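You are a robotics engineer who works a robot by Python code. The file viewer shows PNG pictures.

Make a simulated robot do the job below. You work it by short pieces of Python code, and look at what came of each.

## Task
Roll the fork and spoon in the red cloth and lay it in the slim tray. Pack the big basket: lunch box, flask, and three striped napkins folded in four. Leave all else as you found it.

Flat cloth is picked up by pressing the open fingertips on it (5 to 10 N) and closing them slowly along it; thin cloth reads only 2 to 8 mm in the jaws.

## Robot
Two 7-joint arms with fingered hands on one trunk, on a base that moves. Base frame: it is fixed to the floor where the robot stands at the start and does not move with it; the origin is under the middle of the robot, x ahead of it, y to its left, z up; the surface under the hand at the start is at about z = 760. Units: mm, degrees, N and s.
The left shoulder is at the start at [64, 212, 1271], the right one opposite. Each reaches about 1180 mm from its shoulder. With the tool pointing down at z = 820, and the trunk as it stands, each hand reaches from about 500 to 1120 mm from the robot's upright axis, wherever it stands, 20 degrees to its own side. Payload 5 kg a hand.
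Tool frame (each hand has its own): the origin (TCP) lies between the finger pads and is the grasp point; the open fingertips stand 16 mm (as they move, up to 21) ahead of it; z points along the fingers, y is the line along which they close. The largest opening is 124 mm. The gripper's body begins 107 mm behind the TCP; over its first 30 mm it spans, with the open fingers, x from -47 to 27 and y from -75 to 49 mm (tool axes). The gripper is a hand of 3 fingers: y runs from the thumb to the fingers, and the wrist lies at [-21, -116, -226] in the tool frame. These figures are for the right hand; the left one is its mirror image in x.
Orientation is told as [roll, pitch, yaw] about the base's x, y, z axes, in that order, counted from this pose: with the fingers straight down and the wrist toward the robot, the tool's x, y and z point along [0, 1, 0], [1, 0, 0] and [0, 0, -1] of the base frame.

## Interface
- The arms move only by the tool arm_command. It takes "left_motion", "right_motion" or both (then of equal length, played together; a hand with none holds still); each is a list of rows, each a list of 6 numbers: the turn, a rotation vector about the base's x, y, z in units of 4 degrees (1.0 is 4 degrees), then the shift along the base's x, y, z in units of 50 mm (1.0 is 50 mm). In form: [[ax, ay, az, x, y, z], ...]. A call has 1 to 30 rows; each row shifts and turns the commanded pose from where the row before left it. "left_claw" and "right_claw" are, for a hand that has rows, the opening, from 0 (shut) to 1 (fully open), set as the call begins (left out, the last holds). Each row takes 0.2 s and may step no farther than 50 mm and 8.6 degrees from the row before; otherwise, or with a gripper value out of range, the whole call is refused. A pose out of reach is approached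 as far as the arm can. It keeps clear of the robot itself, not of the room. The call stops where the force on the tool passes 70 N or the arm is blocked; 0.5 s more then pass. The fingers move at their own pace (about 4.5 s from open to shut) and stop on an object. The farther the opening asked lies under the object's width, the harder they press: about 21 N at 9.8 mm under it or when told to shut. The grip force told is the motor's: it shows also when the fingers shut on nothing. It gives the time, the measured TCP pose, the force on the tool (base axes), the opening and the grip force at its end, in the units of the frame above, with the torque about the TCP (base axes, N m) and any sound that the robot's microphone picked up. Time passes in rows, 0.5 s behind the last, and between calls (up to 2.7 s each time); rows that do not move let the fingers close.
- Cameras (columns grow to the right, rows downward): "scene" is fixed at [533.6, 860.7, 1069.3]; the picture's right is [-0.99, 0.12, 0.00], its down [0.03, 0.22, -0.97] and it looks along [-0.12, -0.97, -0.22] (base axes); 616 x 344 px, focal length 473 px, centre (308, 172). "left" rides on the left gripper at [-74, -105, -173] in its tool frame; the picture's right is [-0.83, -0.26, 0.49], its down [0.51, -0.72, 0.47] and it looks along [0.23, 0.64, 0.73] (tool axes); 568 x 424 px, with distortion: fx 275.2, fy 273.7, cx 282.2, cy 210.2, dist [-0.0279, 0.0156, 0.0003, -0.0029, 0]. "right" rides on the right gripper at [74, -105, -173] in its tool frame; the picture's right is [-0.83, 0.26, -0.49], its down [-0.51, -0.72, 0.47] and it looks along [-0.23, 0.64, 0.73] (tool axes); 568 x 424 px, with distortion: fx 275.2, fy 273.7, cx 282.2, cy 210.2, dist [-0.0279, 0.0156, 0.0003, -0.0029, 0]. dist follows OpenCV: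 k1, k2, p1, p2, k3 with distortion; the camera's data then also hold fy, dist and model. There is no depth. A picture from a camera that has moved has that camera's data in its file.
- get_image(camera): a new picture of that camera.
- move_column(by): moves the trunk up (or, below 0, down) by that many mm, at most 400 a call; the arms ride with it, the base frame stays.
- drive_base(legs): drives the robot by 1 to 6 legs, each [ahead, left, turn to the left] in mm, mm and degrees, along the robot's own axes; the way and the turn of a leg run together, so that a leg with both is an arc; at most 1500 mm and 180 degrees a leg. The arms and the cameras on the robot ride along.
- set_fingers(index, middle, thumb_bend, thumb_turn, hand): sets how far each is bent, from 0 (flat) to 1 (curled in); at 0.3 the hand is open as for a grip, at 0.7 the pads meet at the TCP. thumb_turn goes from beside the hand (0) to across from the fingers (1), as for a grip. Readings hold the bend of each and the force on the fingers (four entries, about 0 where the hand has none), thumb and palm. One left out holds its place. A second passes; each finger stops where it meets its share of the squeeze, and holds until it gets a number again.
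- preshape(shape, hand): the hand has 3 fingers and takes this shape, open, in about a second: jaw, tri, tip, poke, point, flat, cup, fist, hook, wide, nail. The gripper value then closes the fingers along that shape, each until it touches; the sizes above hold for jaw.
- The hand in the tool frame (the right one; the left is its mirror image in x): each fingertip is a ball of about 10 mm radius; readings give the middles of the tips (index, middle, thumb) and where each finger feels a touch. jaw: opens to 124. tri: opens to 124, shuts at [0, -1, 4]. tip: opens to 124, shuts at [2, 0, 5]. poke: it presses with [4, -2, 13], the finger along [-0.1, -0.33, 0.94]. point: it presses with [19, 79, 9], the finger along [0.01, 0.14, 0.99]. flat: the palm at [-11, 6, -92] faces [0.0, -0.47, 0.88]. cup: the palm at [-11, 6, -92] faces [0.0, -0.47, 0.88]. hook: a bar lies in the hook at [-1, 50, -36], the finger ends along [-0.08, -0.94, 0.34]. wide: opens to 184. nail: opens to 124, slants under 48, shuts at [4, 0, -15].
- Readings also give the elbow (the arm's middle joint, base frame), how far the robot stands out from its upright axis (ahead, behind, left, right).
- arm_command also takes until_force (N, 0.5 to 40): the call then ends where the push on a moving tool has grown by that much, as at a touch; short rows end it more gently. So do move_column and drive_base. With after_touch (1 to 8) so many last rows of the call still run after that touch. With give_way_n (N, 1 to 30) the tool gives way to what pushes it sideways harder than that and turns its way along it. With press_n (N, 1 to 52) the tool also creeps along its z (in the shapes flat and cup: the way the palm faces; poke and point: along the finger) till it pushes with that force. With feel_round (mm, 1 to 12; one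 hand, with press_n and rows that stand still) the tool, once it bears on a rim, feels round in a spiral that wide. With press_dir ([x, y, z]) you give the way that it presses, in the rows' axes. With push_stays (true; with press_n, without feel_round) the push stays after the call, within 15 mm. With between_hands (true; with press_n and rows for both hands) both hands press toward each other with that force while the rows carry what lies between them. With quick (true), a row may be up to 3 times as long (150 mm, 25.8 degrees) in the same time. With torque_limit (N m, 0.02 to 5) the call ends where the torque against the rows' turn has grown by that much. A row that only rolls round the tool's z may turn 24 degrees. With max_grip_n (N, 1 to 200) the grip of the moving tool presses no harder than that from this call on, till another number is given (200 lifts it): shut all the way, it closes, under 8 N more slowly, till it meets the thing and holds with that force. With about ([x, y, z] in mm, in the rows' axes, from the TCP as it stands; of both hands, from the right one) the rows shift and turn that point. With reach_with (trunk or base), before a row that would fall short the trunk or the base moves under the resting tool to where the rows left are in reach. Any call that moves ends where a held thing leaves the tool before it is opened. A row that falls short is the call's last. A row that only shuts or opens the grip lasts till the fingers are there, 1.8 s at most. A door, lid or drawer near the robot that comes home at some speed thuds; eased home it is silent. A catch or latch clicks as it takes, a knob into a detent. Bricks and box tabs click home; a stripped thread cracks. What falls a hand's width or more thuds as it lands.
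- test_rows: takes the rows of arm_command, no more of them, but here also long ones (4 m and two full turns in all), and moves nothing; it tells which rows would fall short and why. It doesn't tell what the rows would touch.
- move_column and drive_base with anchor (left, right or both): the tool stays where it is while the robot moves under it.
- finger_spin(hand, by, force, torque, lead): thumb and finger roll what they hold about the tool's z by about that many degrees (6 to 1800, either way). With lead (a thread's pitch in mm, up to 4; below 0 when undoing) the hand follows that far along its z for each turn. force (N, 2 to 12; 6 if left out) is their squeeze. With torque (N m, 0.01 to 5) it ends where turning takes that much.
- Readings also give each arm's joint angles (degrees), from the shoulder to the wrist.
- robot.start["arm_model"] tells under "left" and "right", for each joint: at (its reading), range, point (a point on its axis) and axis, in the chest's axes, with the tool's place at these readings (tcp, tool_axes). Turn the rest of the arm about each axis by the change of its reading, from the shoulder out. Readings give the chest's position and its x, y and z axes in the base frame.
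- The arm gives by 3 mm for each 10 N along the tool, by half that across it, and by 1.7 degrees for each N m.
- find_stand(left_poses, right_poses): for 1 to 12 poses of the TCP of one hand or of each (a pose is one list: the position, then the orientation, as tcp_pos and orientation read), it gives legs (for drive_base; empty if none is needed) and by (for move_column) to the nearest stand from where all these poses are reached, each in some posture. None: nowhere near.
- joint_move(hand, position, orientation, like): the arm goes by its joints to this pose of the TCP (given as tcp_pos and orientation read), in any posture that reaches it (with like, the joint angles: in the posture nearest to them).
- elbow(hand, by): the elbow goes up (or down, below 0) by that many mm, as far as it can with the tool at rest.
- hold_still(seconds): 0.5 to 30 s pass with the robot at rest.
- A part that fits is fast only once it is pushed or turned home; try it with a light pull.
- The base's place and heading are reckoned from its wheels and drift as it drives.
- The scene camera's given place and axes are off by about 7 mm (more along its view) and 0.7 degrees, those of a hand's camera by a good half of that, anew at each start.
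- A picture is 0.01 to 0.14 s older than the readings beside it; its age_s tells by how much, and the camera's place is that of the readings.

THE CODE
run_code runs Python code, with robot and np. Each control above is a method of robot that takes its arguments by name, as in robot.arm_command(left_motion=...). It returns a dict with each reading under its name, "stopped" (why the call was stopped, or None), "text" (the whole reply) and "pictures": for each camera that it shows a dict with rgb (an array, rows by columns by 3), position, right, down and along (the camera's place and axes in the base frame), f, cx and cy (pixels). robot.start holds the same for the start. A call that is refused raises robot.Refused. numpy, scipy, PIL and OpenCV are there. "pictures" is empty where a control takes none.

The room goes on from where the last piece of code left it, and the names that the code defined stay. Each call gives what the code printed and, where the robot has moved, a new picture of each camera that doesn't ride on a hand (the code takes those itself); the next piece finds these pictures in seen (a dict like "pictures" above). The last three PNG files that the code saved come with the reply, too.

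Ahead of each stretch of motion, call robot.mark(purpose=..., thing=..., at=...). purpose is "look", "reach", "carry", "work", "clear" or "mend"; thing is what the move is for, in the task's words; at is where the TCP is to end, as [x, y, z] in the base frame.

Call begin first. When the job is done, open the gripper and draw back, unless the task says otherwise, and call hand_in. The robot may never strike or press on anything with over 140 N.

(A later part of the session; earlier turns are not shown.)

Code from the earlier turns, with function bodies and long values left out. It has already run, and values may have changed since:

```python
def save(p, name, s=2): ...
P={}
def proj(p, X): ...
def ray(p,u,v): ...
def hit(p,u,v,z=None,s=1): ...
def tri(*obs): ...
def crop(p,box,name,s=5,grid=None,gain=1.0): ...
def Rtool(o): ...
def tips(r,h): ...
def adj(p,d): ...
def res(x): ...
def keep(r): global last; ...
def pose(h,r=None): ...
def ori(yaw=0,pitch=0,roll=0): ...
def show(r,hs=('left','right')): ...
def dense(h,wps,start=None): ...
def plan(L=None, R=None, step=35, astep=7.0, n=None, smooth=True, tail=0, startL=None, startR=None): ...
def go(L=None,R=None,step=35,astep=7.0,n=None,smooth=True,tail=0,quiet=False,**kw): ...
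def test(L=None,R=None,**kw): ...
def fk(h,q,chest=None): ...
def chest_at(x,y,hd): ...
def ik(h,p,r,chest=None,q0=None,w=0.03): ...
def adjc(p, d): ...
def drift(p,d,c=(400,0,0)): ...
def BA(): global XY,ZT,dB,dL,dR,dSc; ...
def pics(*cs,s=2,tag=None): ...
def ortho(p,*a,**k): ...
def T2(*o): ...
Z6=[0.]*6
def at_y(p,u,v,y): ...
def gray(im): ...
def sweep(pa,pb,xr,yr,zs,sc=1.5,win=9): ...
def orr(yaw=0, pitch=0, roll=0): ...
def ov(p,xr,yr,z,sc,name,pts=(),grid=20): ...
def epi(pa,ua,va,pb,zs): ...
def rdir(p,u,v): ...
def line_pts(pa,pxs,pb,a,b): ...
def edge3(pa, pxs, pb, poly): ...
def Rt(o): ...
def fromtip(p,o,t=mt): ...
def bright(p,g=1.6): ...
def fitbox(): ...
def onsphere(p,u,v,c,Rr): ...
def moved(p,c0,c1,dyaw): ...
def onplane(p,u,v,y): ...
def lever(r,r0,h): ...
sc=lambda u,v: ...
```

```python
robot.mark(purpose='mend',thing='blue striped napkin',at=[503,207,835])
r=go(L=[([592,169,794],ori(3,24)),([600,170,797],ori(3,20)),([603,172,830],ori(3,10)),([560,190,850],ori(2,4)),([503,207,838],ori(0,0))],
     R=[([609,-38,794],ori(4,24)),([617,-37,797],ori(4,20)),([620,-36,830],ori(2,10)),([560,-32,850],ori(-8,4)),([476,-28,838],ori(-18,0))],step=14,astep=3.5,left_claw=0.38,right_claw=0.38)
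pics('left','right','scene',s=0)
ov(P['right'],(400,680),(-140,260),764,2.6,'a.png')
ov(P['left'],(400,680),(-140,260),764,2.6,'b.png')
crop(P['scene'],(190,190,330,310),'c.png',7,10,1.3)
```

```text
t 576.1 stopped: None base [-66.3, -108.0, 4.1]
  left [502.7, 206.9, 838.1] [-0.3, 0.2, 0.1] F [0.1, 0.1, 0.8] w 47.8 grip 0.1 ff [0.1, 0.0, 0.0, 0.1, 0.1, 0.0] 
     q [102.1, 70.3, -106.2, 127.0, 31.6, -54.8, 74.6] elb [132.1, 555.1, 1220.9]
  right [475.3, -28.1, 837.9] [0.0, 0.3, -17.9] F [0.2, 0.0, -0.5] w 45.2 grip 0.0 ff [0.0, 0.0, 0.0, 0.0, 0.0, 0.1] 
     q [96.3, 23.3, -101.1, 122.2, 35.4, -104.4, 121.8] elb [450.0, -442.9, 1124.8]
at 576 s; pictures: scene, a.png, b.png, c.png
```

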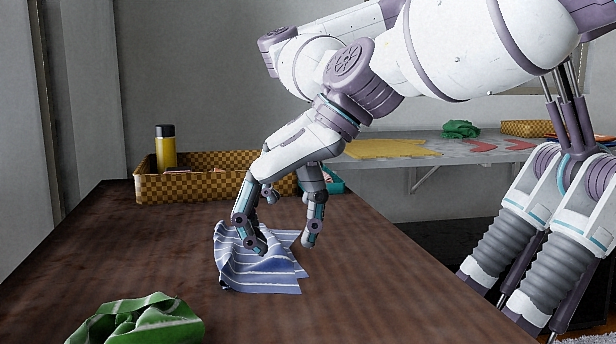

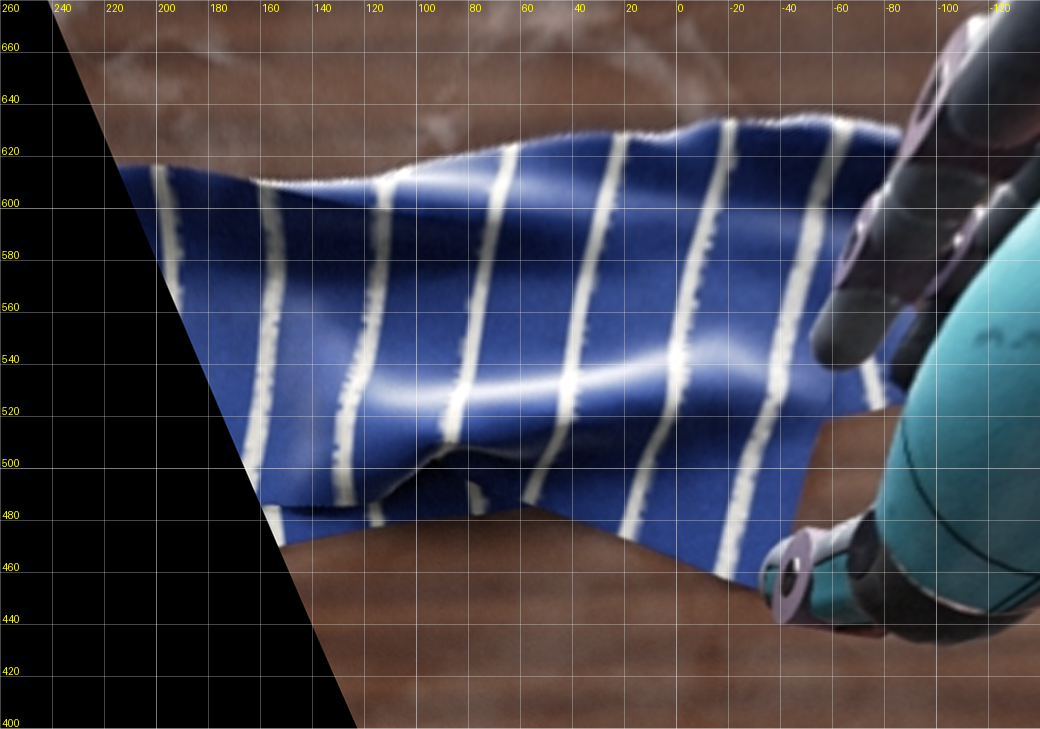

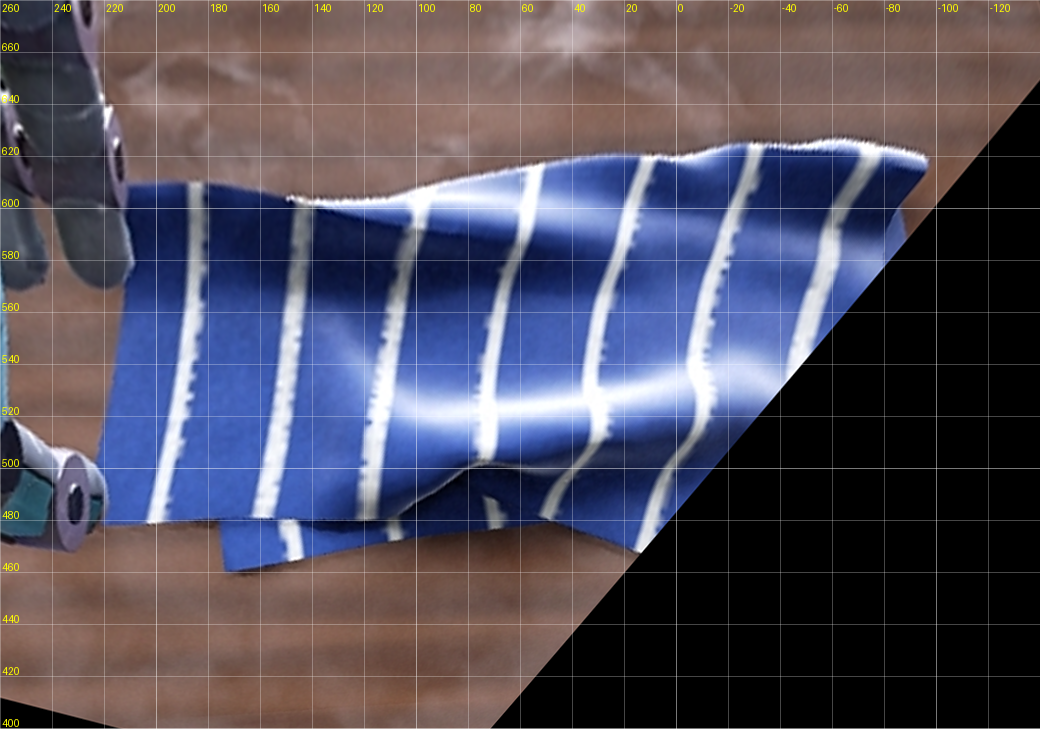

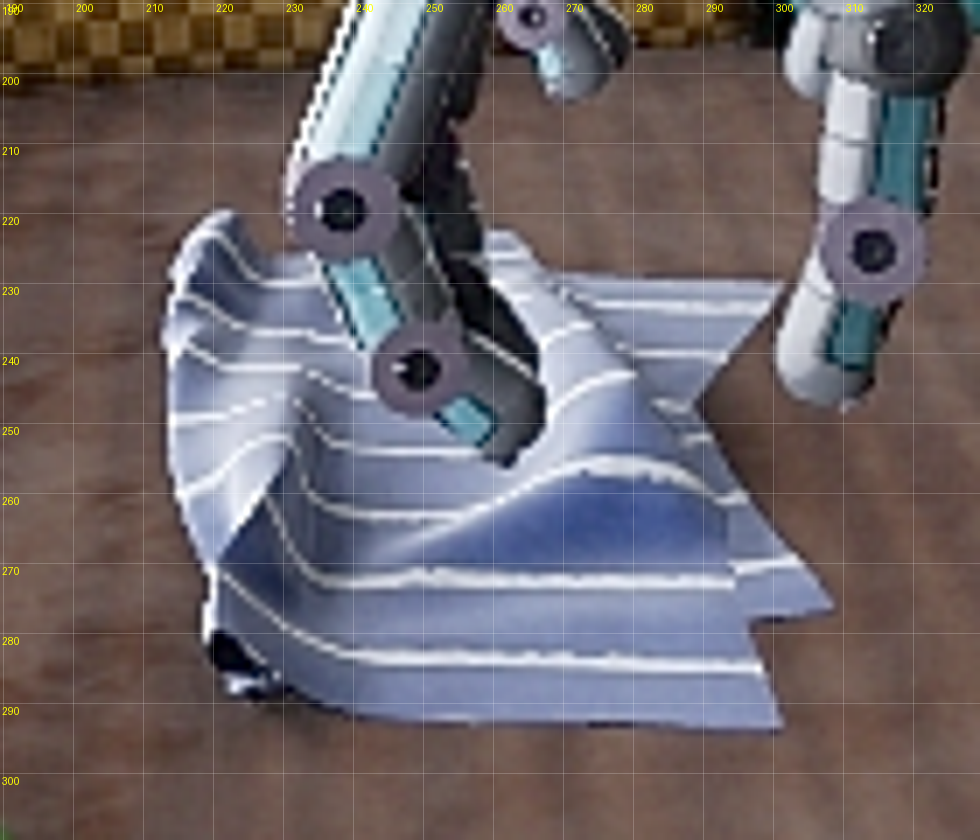

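```python
robot.mark(purpose='mend',thing='blue striped napkin',at=[516,205,778])
r=go(L=[([514,205.5,805],ori(3,-0.4)),([516,205,784],ori(4,-0.4))],R=[([490,-29,805],ori(-16,0)),([492,-29,784],ori(-16,0))],step=14,tail=1,left_claw=0.38,right_claw=0.36)
r0=r
pics('left','right',s=0)
ov(P['left'],(440,600),(140,280),764,5,'b.png',tips(r,'left'))
ov(P['right'],(410,570),(-100,40),764,5,'a.png',tips(r,'right'))
print(tips(r,'left'),tips(r,'right'))
```

```text
t 577.7 stopped: None base [-66.3, -108.0, 4.1]
  left [516.2, 204.6, 784.3] [0.4, -0.6, 3.7] F [0.0, -0.1, 0.6] w 47.8 grip 0.1 ff [0.0, 0.0, 0.0, 0.1, 0.0, 0.0] 
     q [97.5, 65.8, -107.6, 122.3, 23.7, -55.3, 82.8] elb [160.0, 541.0, 1196.0]
  right [491.9, -29.3, 784.6] [-0.2, -0.1, -16.1] F [0.0, 0.3, -0.3] w 44.7 grip 0.0 ff [0.0, 0.1, 0.1, 0.0, 0.1, 0.0] 
     q [93.9, 23.3, -104.5, 117.2, 30.6, -98.5, 119.8] elb [442.0, -444.2, 1106.1]
[[549.68589436 197.38031072 779.67928952]
 [549.04082171 222.78963018 780.06705976]
 [482.12207496 202.22105161 780.34075392]] [[523.86587277 -30.01140636 779.22534847]
 [518.29438319 -53.27659087 779.91069021]
 [459.15066357 -20.8998314  781.34452292]]
at 578 s; pictures: scene, b.png, a.png
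```

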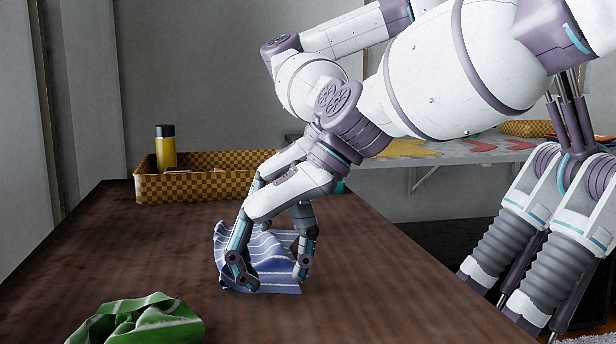

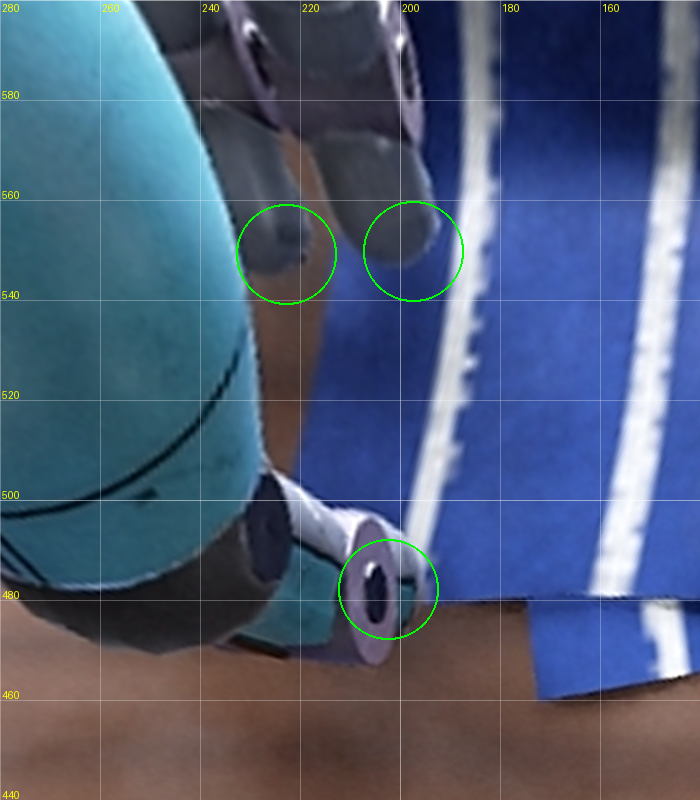

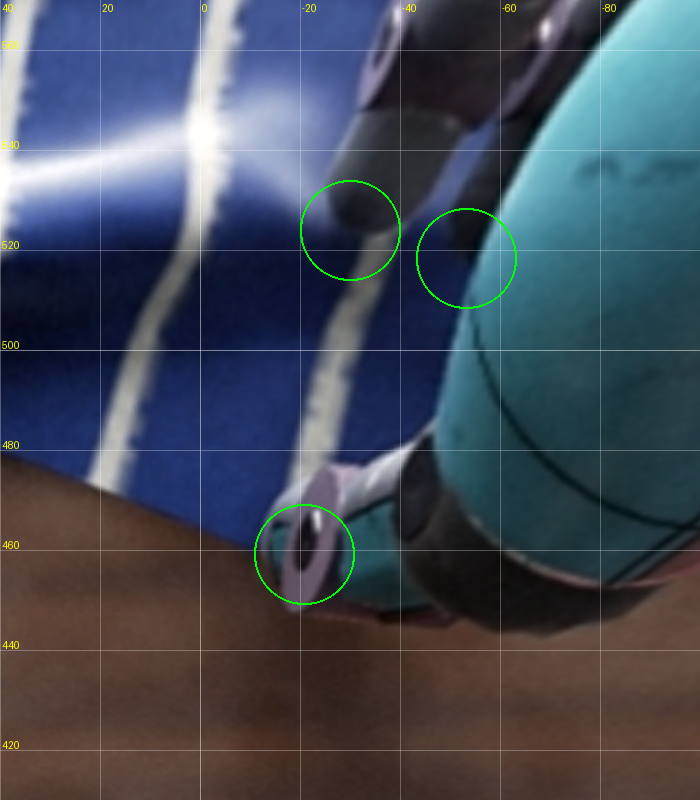

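```python
robot.mark(purpose='mend',thing='blue striped napkin',at=[520,204,778])
rowsL=[[0,0,0,0.08,-0.02,-0.04],[0,0,0,0,0,-0.05]]+[Z6]*3
rowsR=[[0,0,0,0.08,-0.02,-0.04],[0,0,0,0,0,-0.05]]+[Z6]*3
r=keep(robot.arm_command(left_motion=rowsL,right_motion=rowsR,press_n=6)); show(r,['left','right'])
print(lever(r,r0,'left'),lever(r,r0,'right'))
if not r['stopped'] and r['left_contact_force'][2]>3 and r['right_contact_force'][2]>3:
    r=keep(robot.arm_command(left_motion=[Z6]*11,right_motion=[Z6]*11,left_claw=0,right_claw=0,press_n=6)); show(r,['left','right'])
pics('left','right','scene',s=2)
```

```text
t 579.2 stopped: None base [-66.3, -108.0, 4.1]
  left [519.8, 203.8, 779.3] [0.3, -0.4, 3.6] F [0.2, 0.6, 7.3] w 44.7 grip 0.1 ff [0.9, 0.0, 0.0, 0.0, 0.1, 0.0] 
     q [97.0, 65.2, -107.3, 121.3, 24.0, -54.9, 82.6] elb [164.1, 539.1, 1193.1]
  right [496.1, -29.9, 778.4] [-0.1, -0.3, -16.1] F [1.4, 0.0, 7.2] w 44.7 grip 0.1 ff [0.5, 0.0, 0.0, 0.0, 0.1, 0.1] 
     q [93.5, 23.4, -104.6, 116.4, 29.9, -97.9, 119.5] elb [441.0, -444.0, 1102.0]
(array([-10., -10.]), np.float64(6.7)) (array([ 5., -0.]), np.float64(7.5))
t 583.8 stopped: None base [-66.3, -108.0, 4.1]
  left [519.9, 202.7, 778.1] [0.2, -0.7, 3.7] F [-0.5, -2.3, 6.4] w 0.0 grip 20.2 ff [2.3, 0.0, 0.1, 0.1, 1.9, 0.1] 
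     q [96.6, 65.2, -107.0, 121.3, 23.4, -54.8, 83.0] elb [163.9, 539.0, 1191.0]
  right [495.7, -30.0, 778.6] [-0.1, -0.1, -16.1] F [1.6, 1.2, 6.0] w 0.0 grip 21.4 ff [0.0, 0.0, 0.0, 0.0, 2.6, 0.1] 
     q [93.3, 23.5, -104.3, 116.4, 30.0, -97.9, 119.2] elb [440.0, -445.1, 1101.0]
at 584 s; pictures: scene, left.png, right.png, scene.png
```

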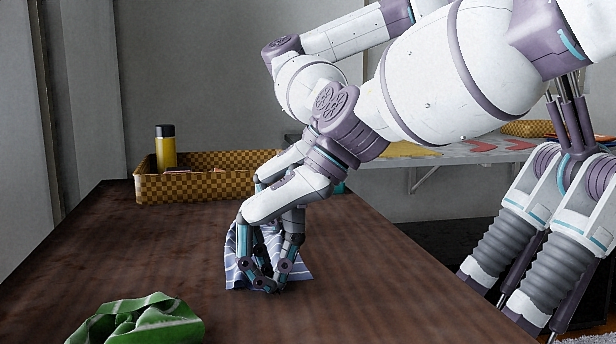

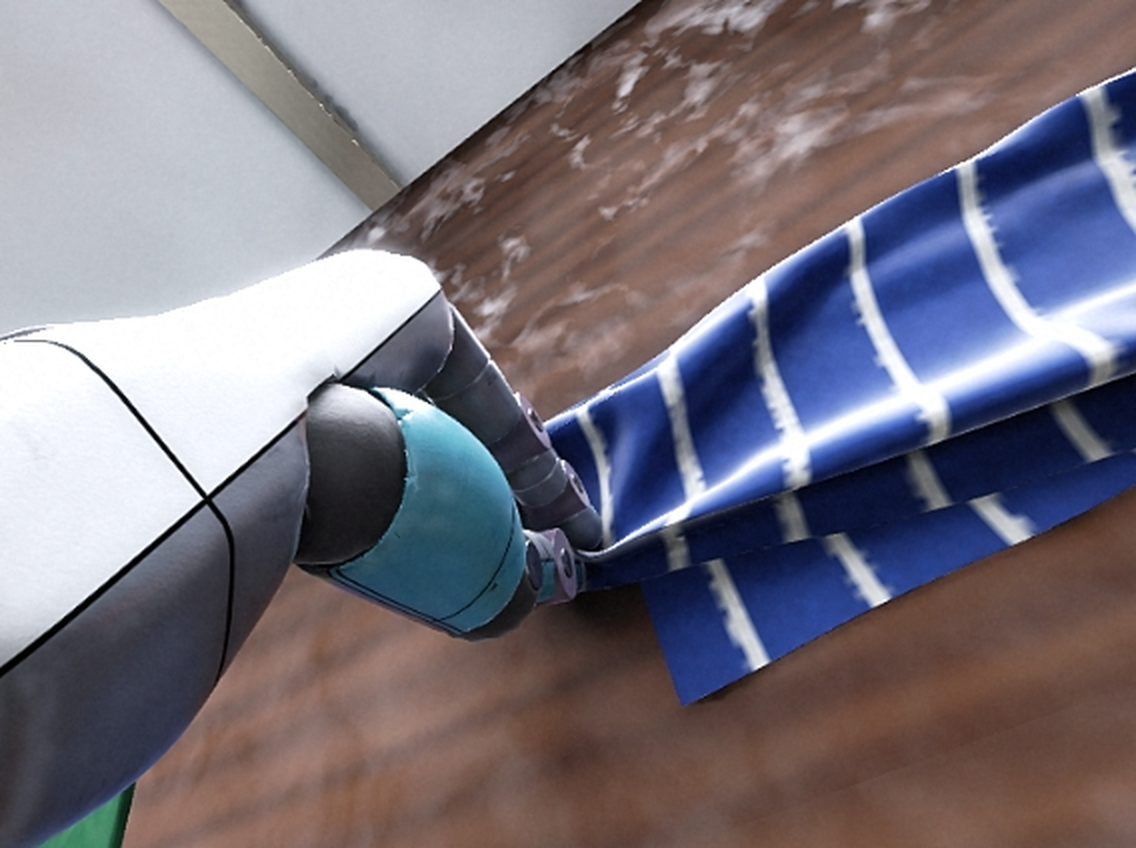

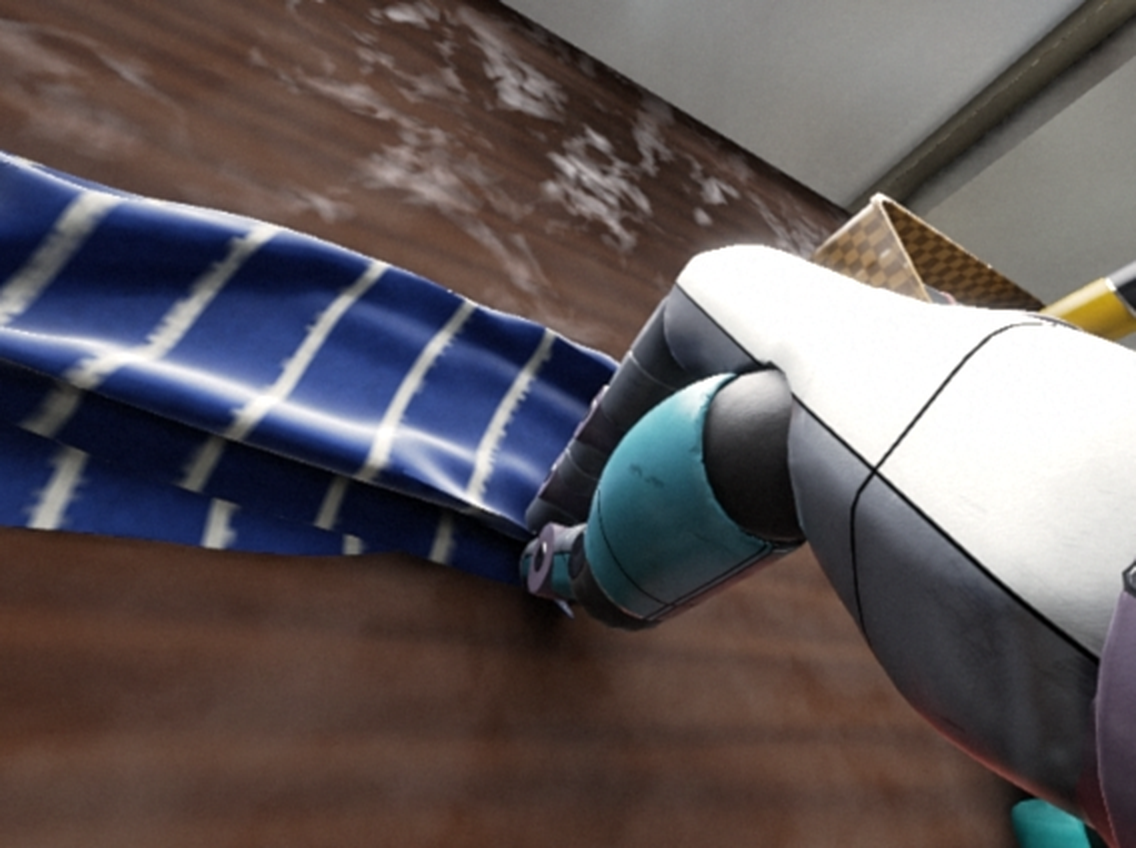

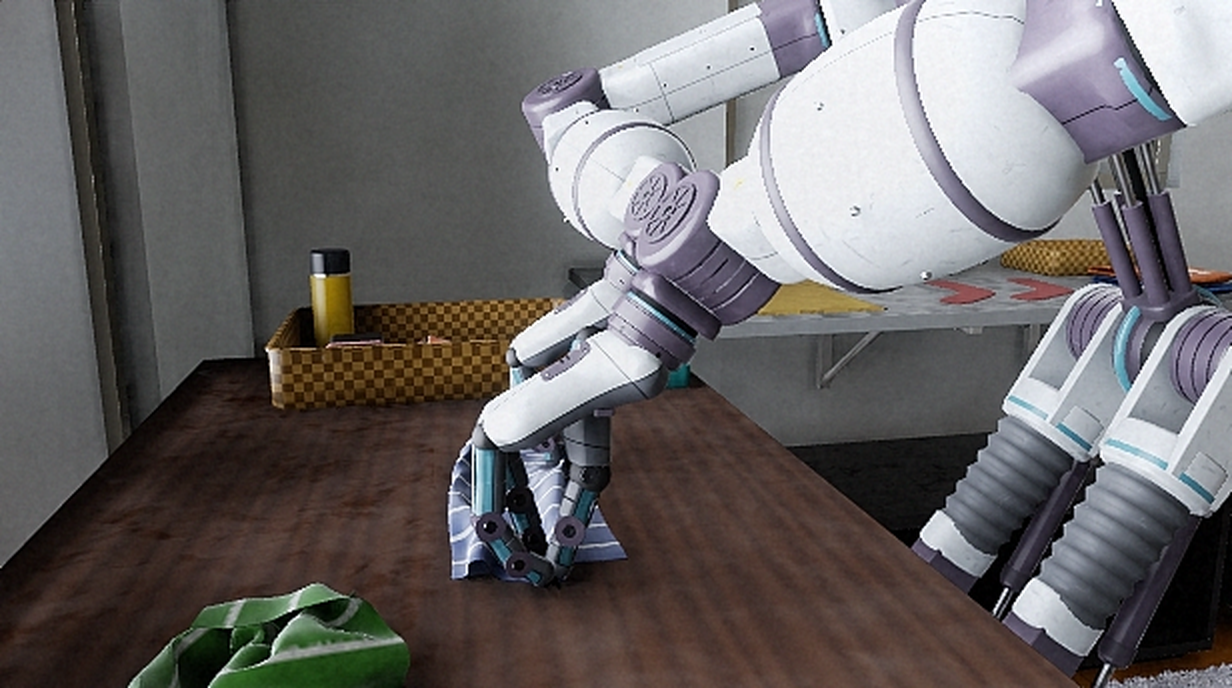

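```python
robot.mark(purpose='work',thing='blue striped napkin',at=[545,178,880])
r=go(L=[([520,202,795],ori(4,0)),([528,194,840],ori(7,0)),([540,174,882],ori(12,0))],
     R=[([497,-30,795],ori(-15,0)),([535,-37,840],ori(-3,0)),([590,-52,882],ori(12,0))],step=14,astep=4)
pics('left','right','scene',s=2)
```

```text
t 586.5 stopped: None base [-66.3, -108.0, 4.1]
  left [540.9, 175.2, 879.8] [0.1, 0.1, 12.0] F [0.0, -0.9, 0.5] w 0.0 grip 21.4 ff [0.0, 0.0, 0.0, 0.0, 0.0, 0.1] 
     q [104.3, 62.9, -102.0, 126.4, 35.5, -69.2, 85.4] elb [190.9, 531.0, 1221.0]
  right [590.9, -52.7, 879.9] [0.2, -0.2, 11.8] F [0.3, 1.5, -0.2] w 0.0 grip 21.2 ff [0.0, 0.1, 0.0, 0.0, 0.0, 0.0] 
     q [105.9, 34.2, -102.1, 116.4, 37.9, -72.6, 86.9] elb [437.0, -527.0, 1204.0]
at 588 s; pictures: scene, left.png, right.png, scene.png
```

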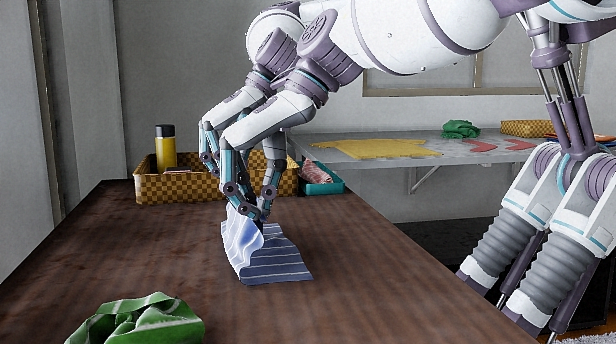

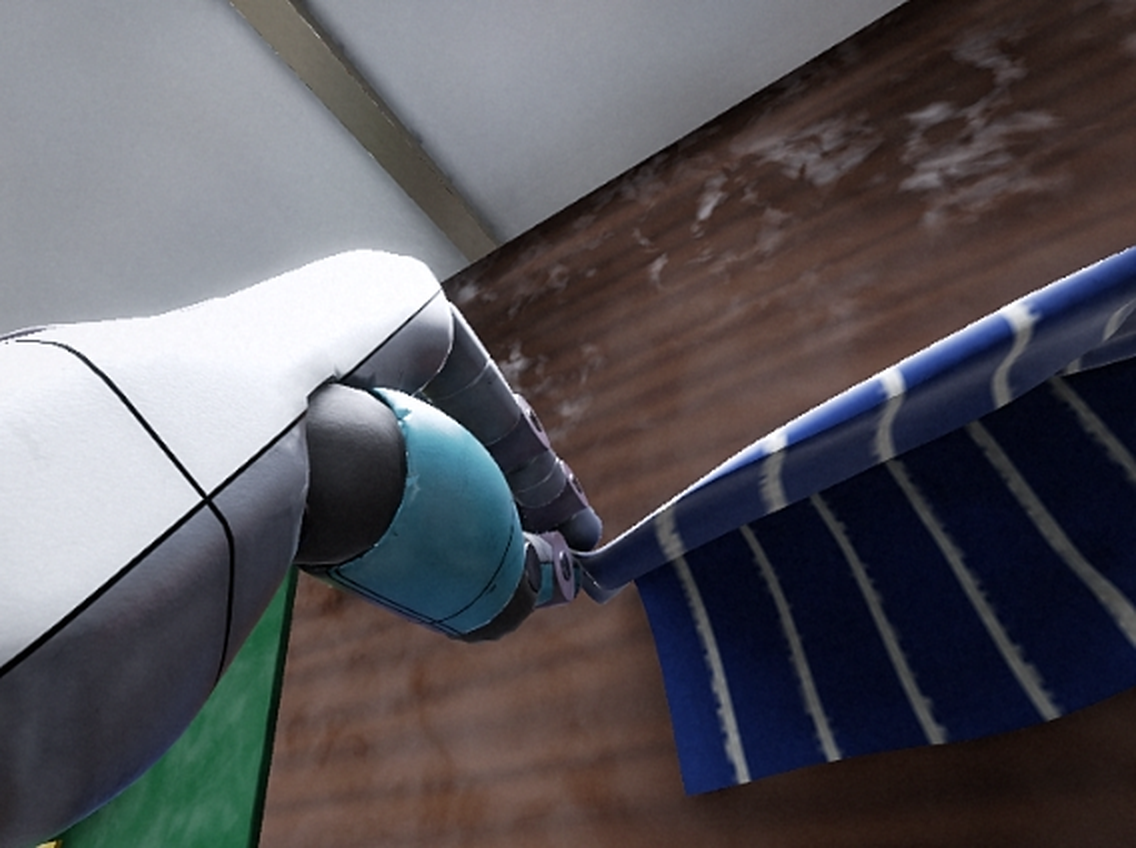

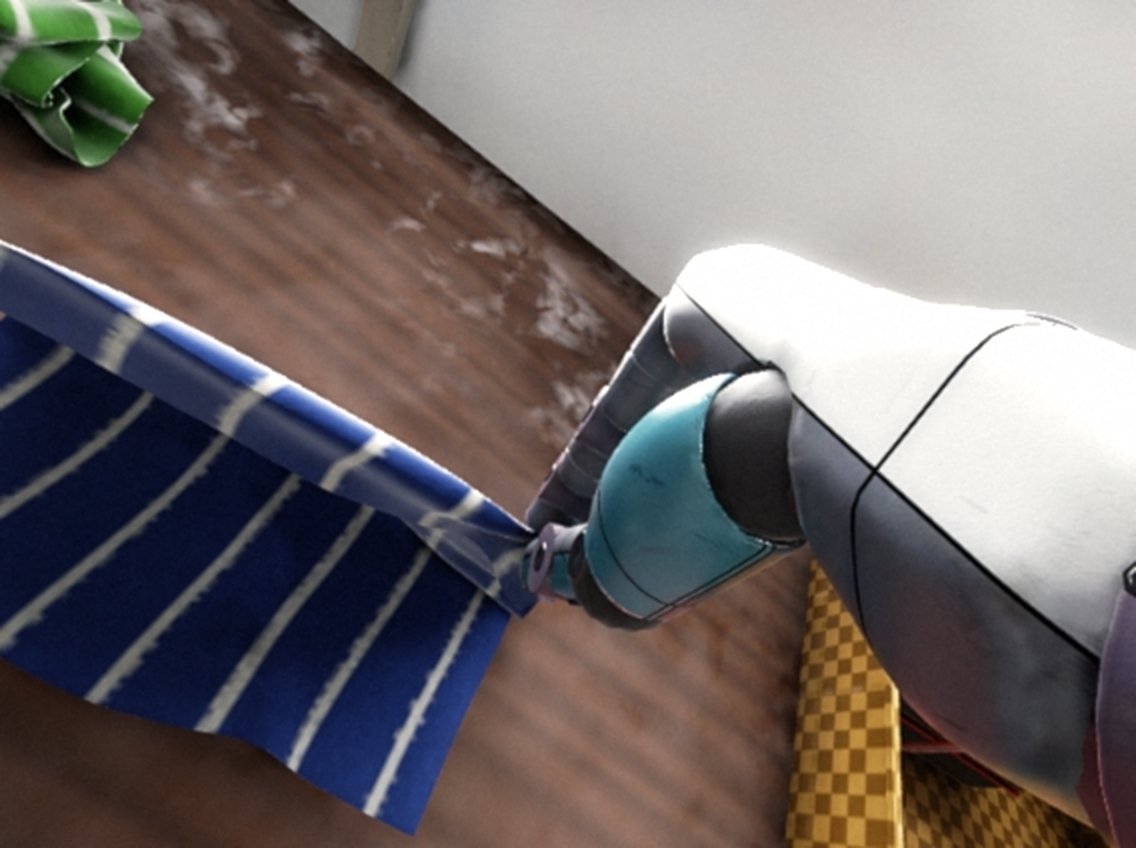

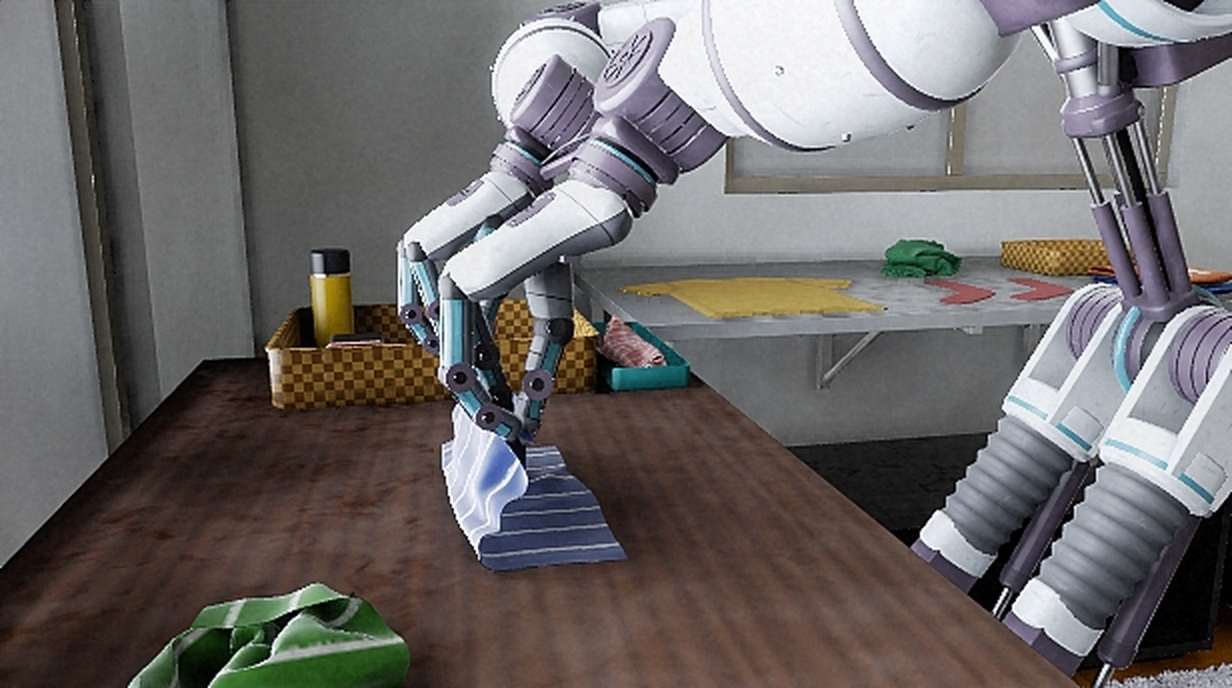

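```python
print('BL',hit(P['left'],688,796,764,2),'BL side',hit(P['left'],637,585,764,2))
print('BR',hit(P['right'],415,835,764,2),'BR side',hit(P['right'],510,615,764,2))
print('hem L',[hit(P['left'],u,v,764,2).round() for u,v in[(742,783),(833,761),(938,744),(1052,719)]])
print('hem R',[hit(P['right'],u,v,764,2).round() for u,v in[(372,815),(292,770),(205,732),(93,702),(2,650)]])
print('scene',[hit(P['scene'],u,v,764,2).round() for u,v in[(627,560),(557,447),(495,571)]])
crop(P['left'],(240,230,380,340),'a.png',7,10,1.5)
crop(P['right'],(170,220,310,330),'b.png',7,10,1.5)
crop(P['scene'],(205,185,325,295),'c.png',8,10,1.3)
```

```text
BL [454.81786722 181.7457397  764.        ] BL side [553.87020832 190.67961073 764.        ]
BR [497.15340477 -93.40117804 764.        ] BR side [601.60892414 -79.58578731 764.        ]
hem L [array([458., 156., 764.]), array([462., 117., 764.]), array([464.,  77., 764.]), array([468.,  37., 764.])]
hem R [array([494., -73., 764.]), array([491., -34., 764.]), array([485.,   4., 764.]), array([473.,  43., 764.]), array([471.,  79., 764.])]
scene [array([459., 198., 764.]), array([495., -81., 764.]), array([559., 205., 764.])]
at 588 s; pictures: a.png, b.png, c.png
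```

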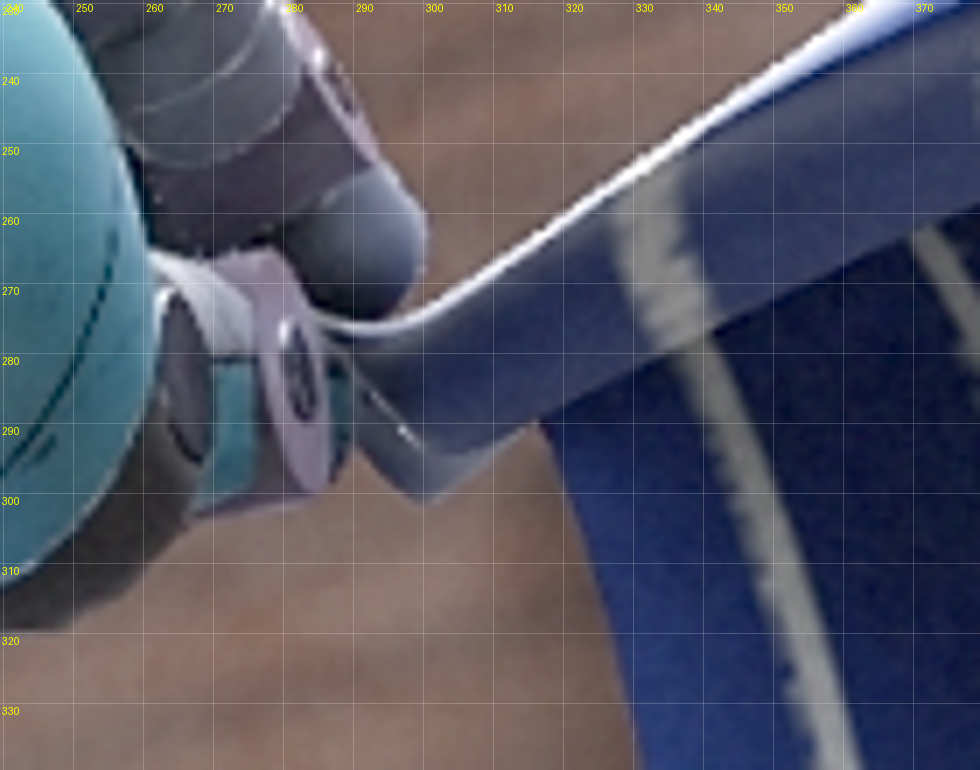

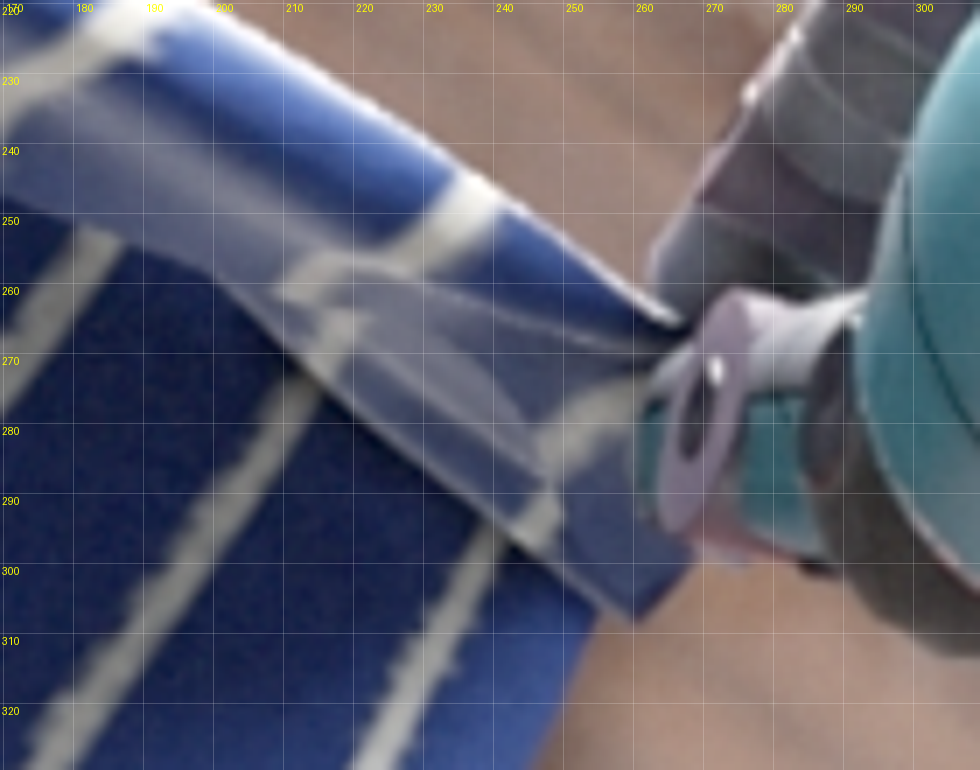

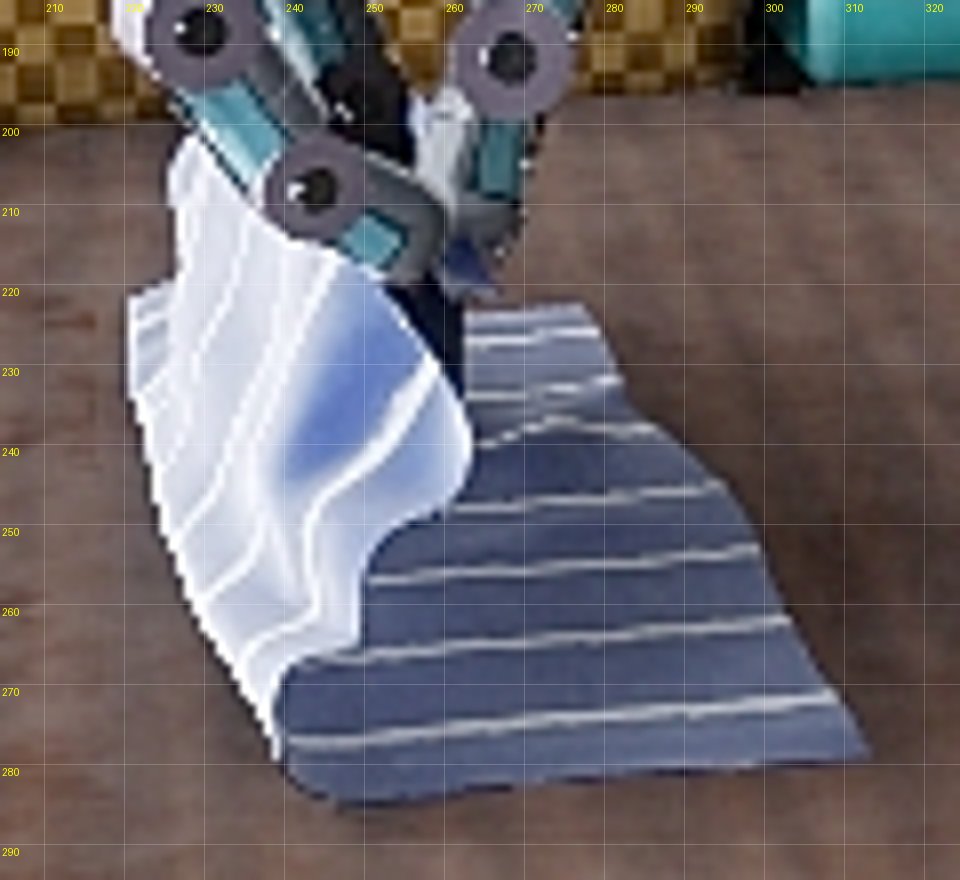

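```python
robot.mark(purpose='work',thing='blue striped napkin',at=[501,170,787])
ex=np.array([0.99,0.14,0]); L0=np.array([501,170,0]); R0=np.array([537,-60,0])
arc=[(52,864,0),(40,846,-4),(18,822,-8),(4,800,-11),(0,787,-12)]
r=go(L=[(L0+ex*a+[0,0,z],ori(9,p)) for a,z,p in arc],R=[(R0+ex*a+[0,0,z],ori(9,p)) for a,z,p in arc],step=12,astep=3)
pics('left','right','scene',s=0)
ov(P['right'],(420,660),(-140,230),766,2.6,'a.png')
ov(P['left'],(420,660),(-140,230),766,2.6,'b.png')
crop(P['scene'],(195,195,335,305),'c.png',7,10,1.3)
```

```text
t 590.0 stopped: None base [-66.3, -108.0, 4.1]
  left [500.6, 169.9, 786.7] [-0.1, -11.7, 9.1] F [0.0, -1.1, 0.9] w 0.0 grip 21.1 ff [0.1, 0.1, 0.0, 0.1, 0.0, 0.0] 
     q [90.2, 63.6, -106.2, 128.4, 3.3, -67.2, 98.9] elb [164.9, 532.0, 1163.1]
  right [536.7, -59.0, 787.1] [-0.4, -11.7, 9.0] F [0.1, 1.6, 0.1] w 0.0 grip 20.8 ff [0.1, 0.1, 0.0, 0.0, 0.1, 0.0] 
     q [95.2, 33.3, -109.4, 120.9, 10.0, -79.9, 101.8] elb [417.8, -523.0, 1123.2]
at 590 s; pictures: scene, a.png, b.png, c.png
```

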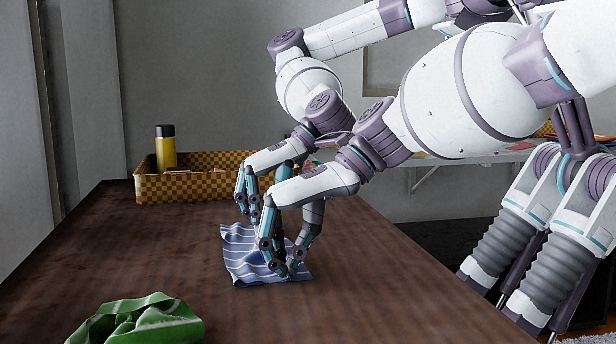

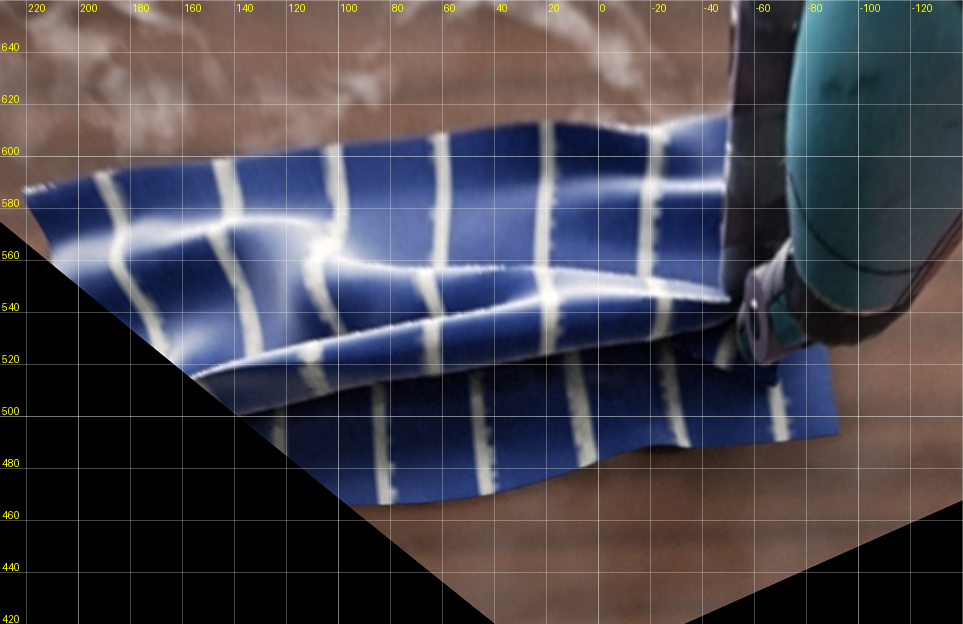

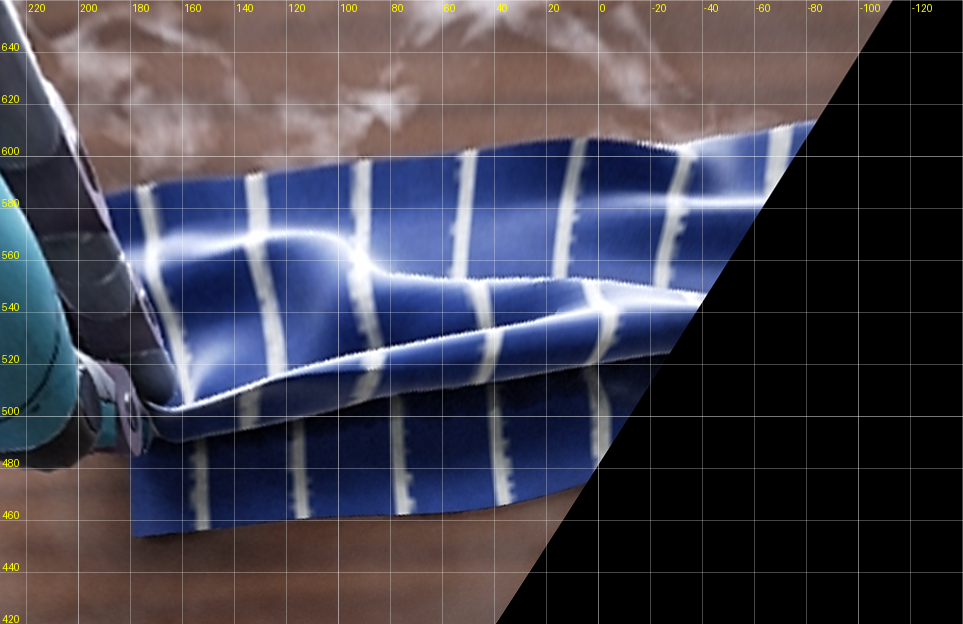

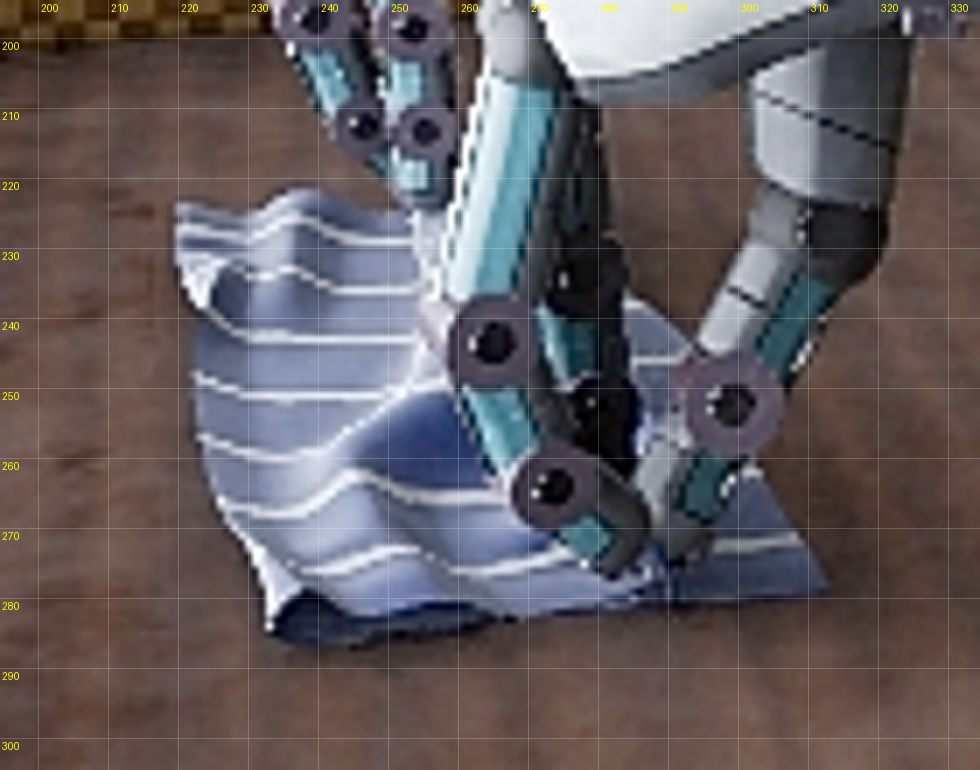

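```python
robot.mark(purpose='work',thing='blue striped napkin',at=[483,167,785])
ey=np.array([-0.14,0.99,0])
arc=[(-8,798,-12),(-24,801,-12),(-20,786,-12)]
r=go(L=[(L0+ex*a+[0,0,z],ori(9,p)) for a,z,p in arc],R=[(R0+ex*a-ey*5+[0,0,z],ori(9,p)) for a,z,p in arc],step=7,astep=3)
pics('left','right','scene',s=0)
ov(P['right'],(420,660),(-140,230),766,2.6,'a.png')
ov(P['left'],(420,660),(-140,230),766,2.6,'b.png')
crop(P['scene'],(195,195,335,305),'c.png',7,10,1.3)
```

```text
t 591.8 stopped: None base [-66.3, -108.0, 4.1]
  left [480.6, 167.1, 786.1] [0.1, -12.2, 9.1] F [0.6, -4.3, 1.1] w 0.0 grip 21.1 ff [0.1, 0.0, 0.1, 0.0, 0.0, 0.1] 
     q [89.5, 64.3, -107.5, 130.7, 0.7, -69.0, 100.3] elb [158.0, 534.9, 1161.2]
  right [517.8, -67.2, 786.3] [0.2, -11.9, 8.9] F [-0.2, 3.8, 0.3] w 0.0 grip 20.8 ff [0.0, 0.1, 0.1, 0.1, 0.0, 0.1] 
     q [94.9, 34.4, -110.6, 123.5, 8.4, -81.0, 103.4] elb [412.9, -531.8, 1121.1]
at 592 s; pictures: scene, a.png, b.png, c.png
```

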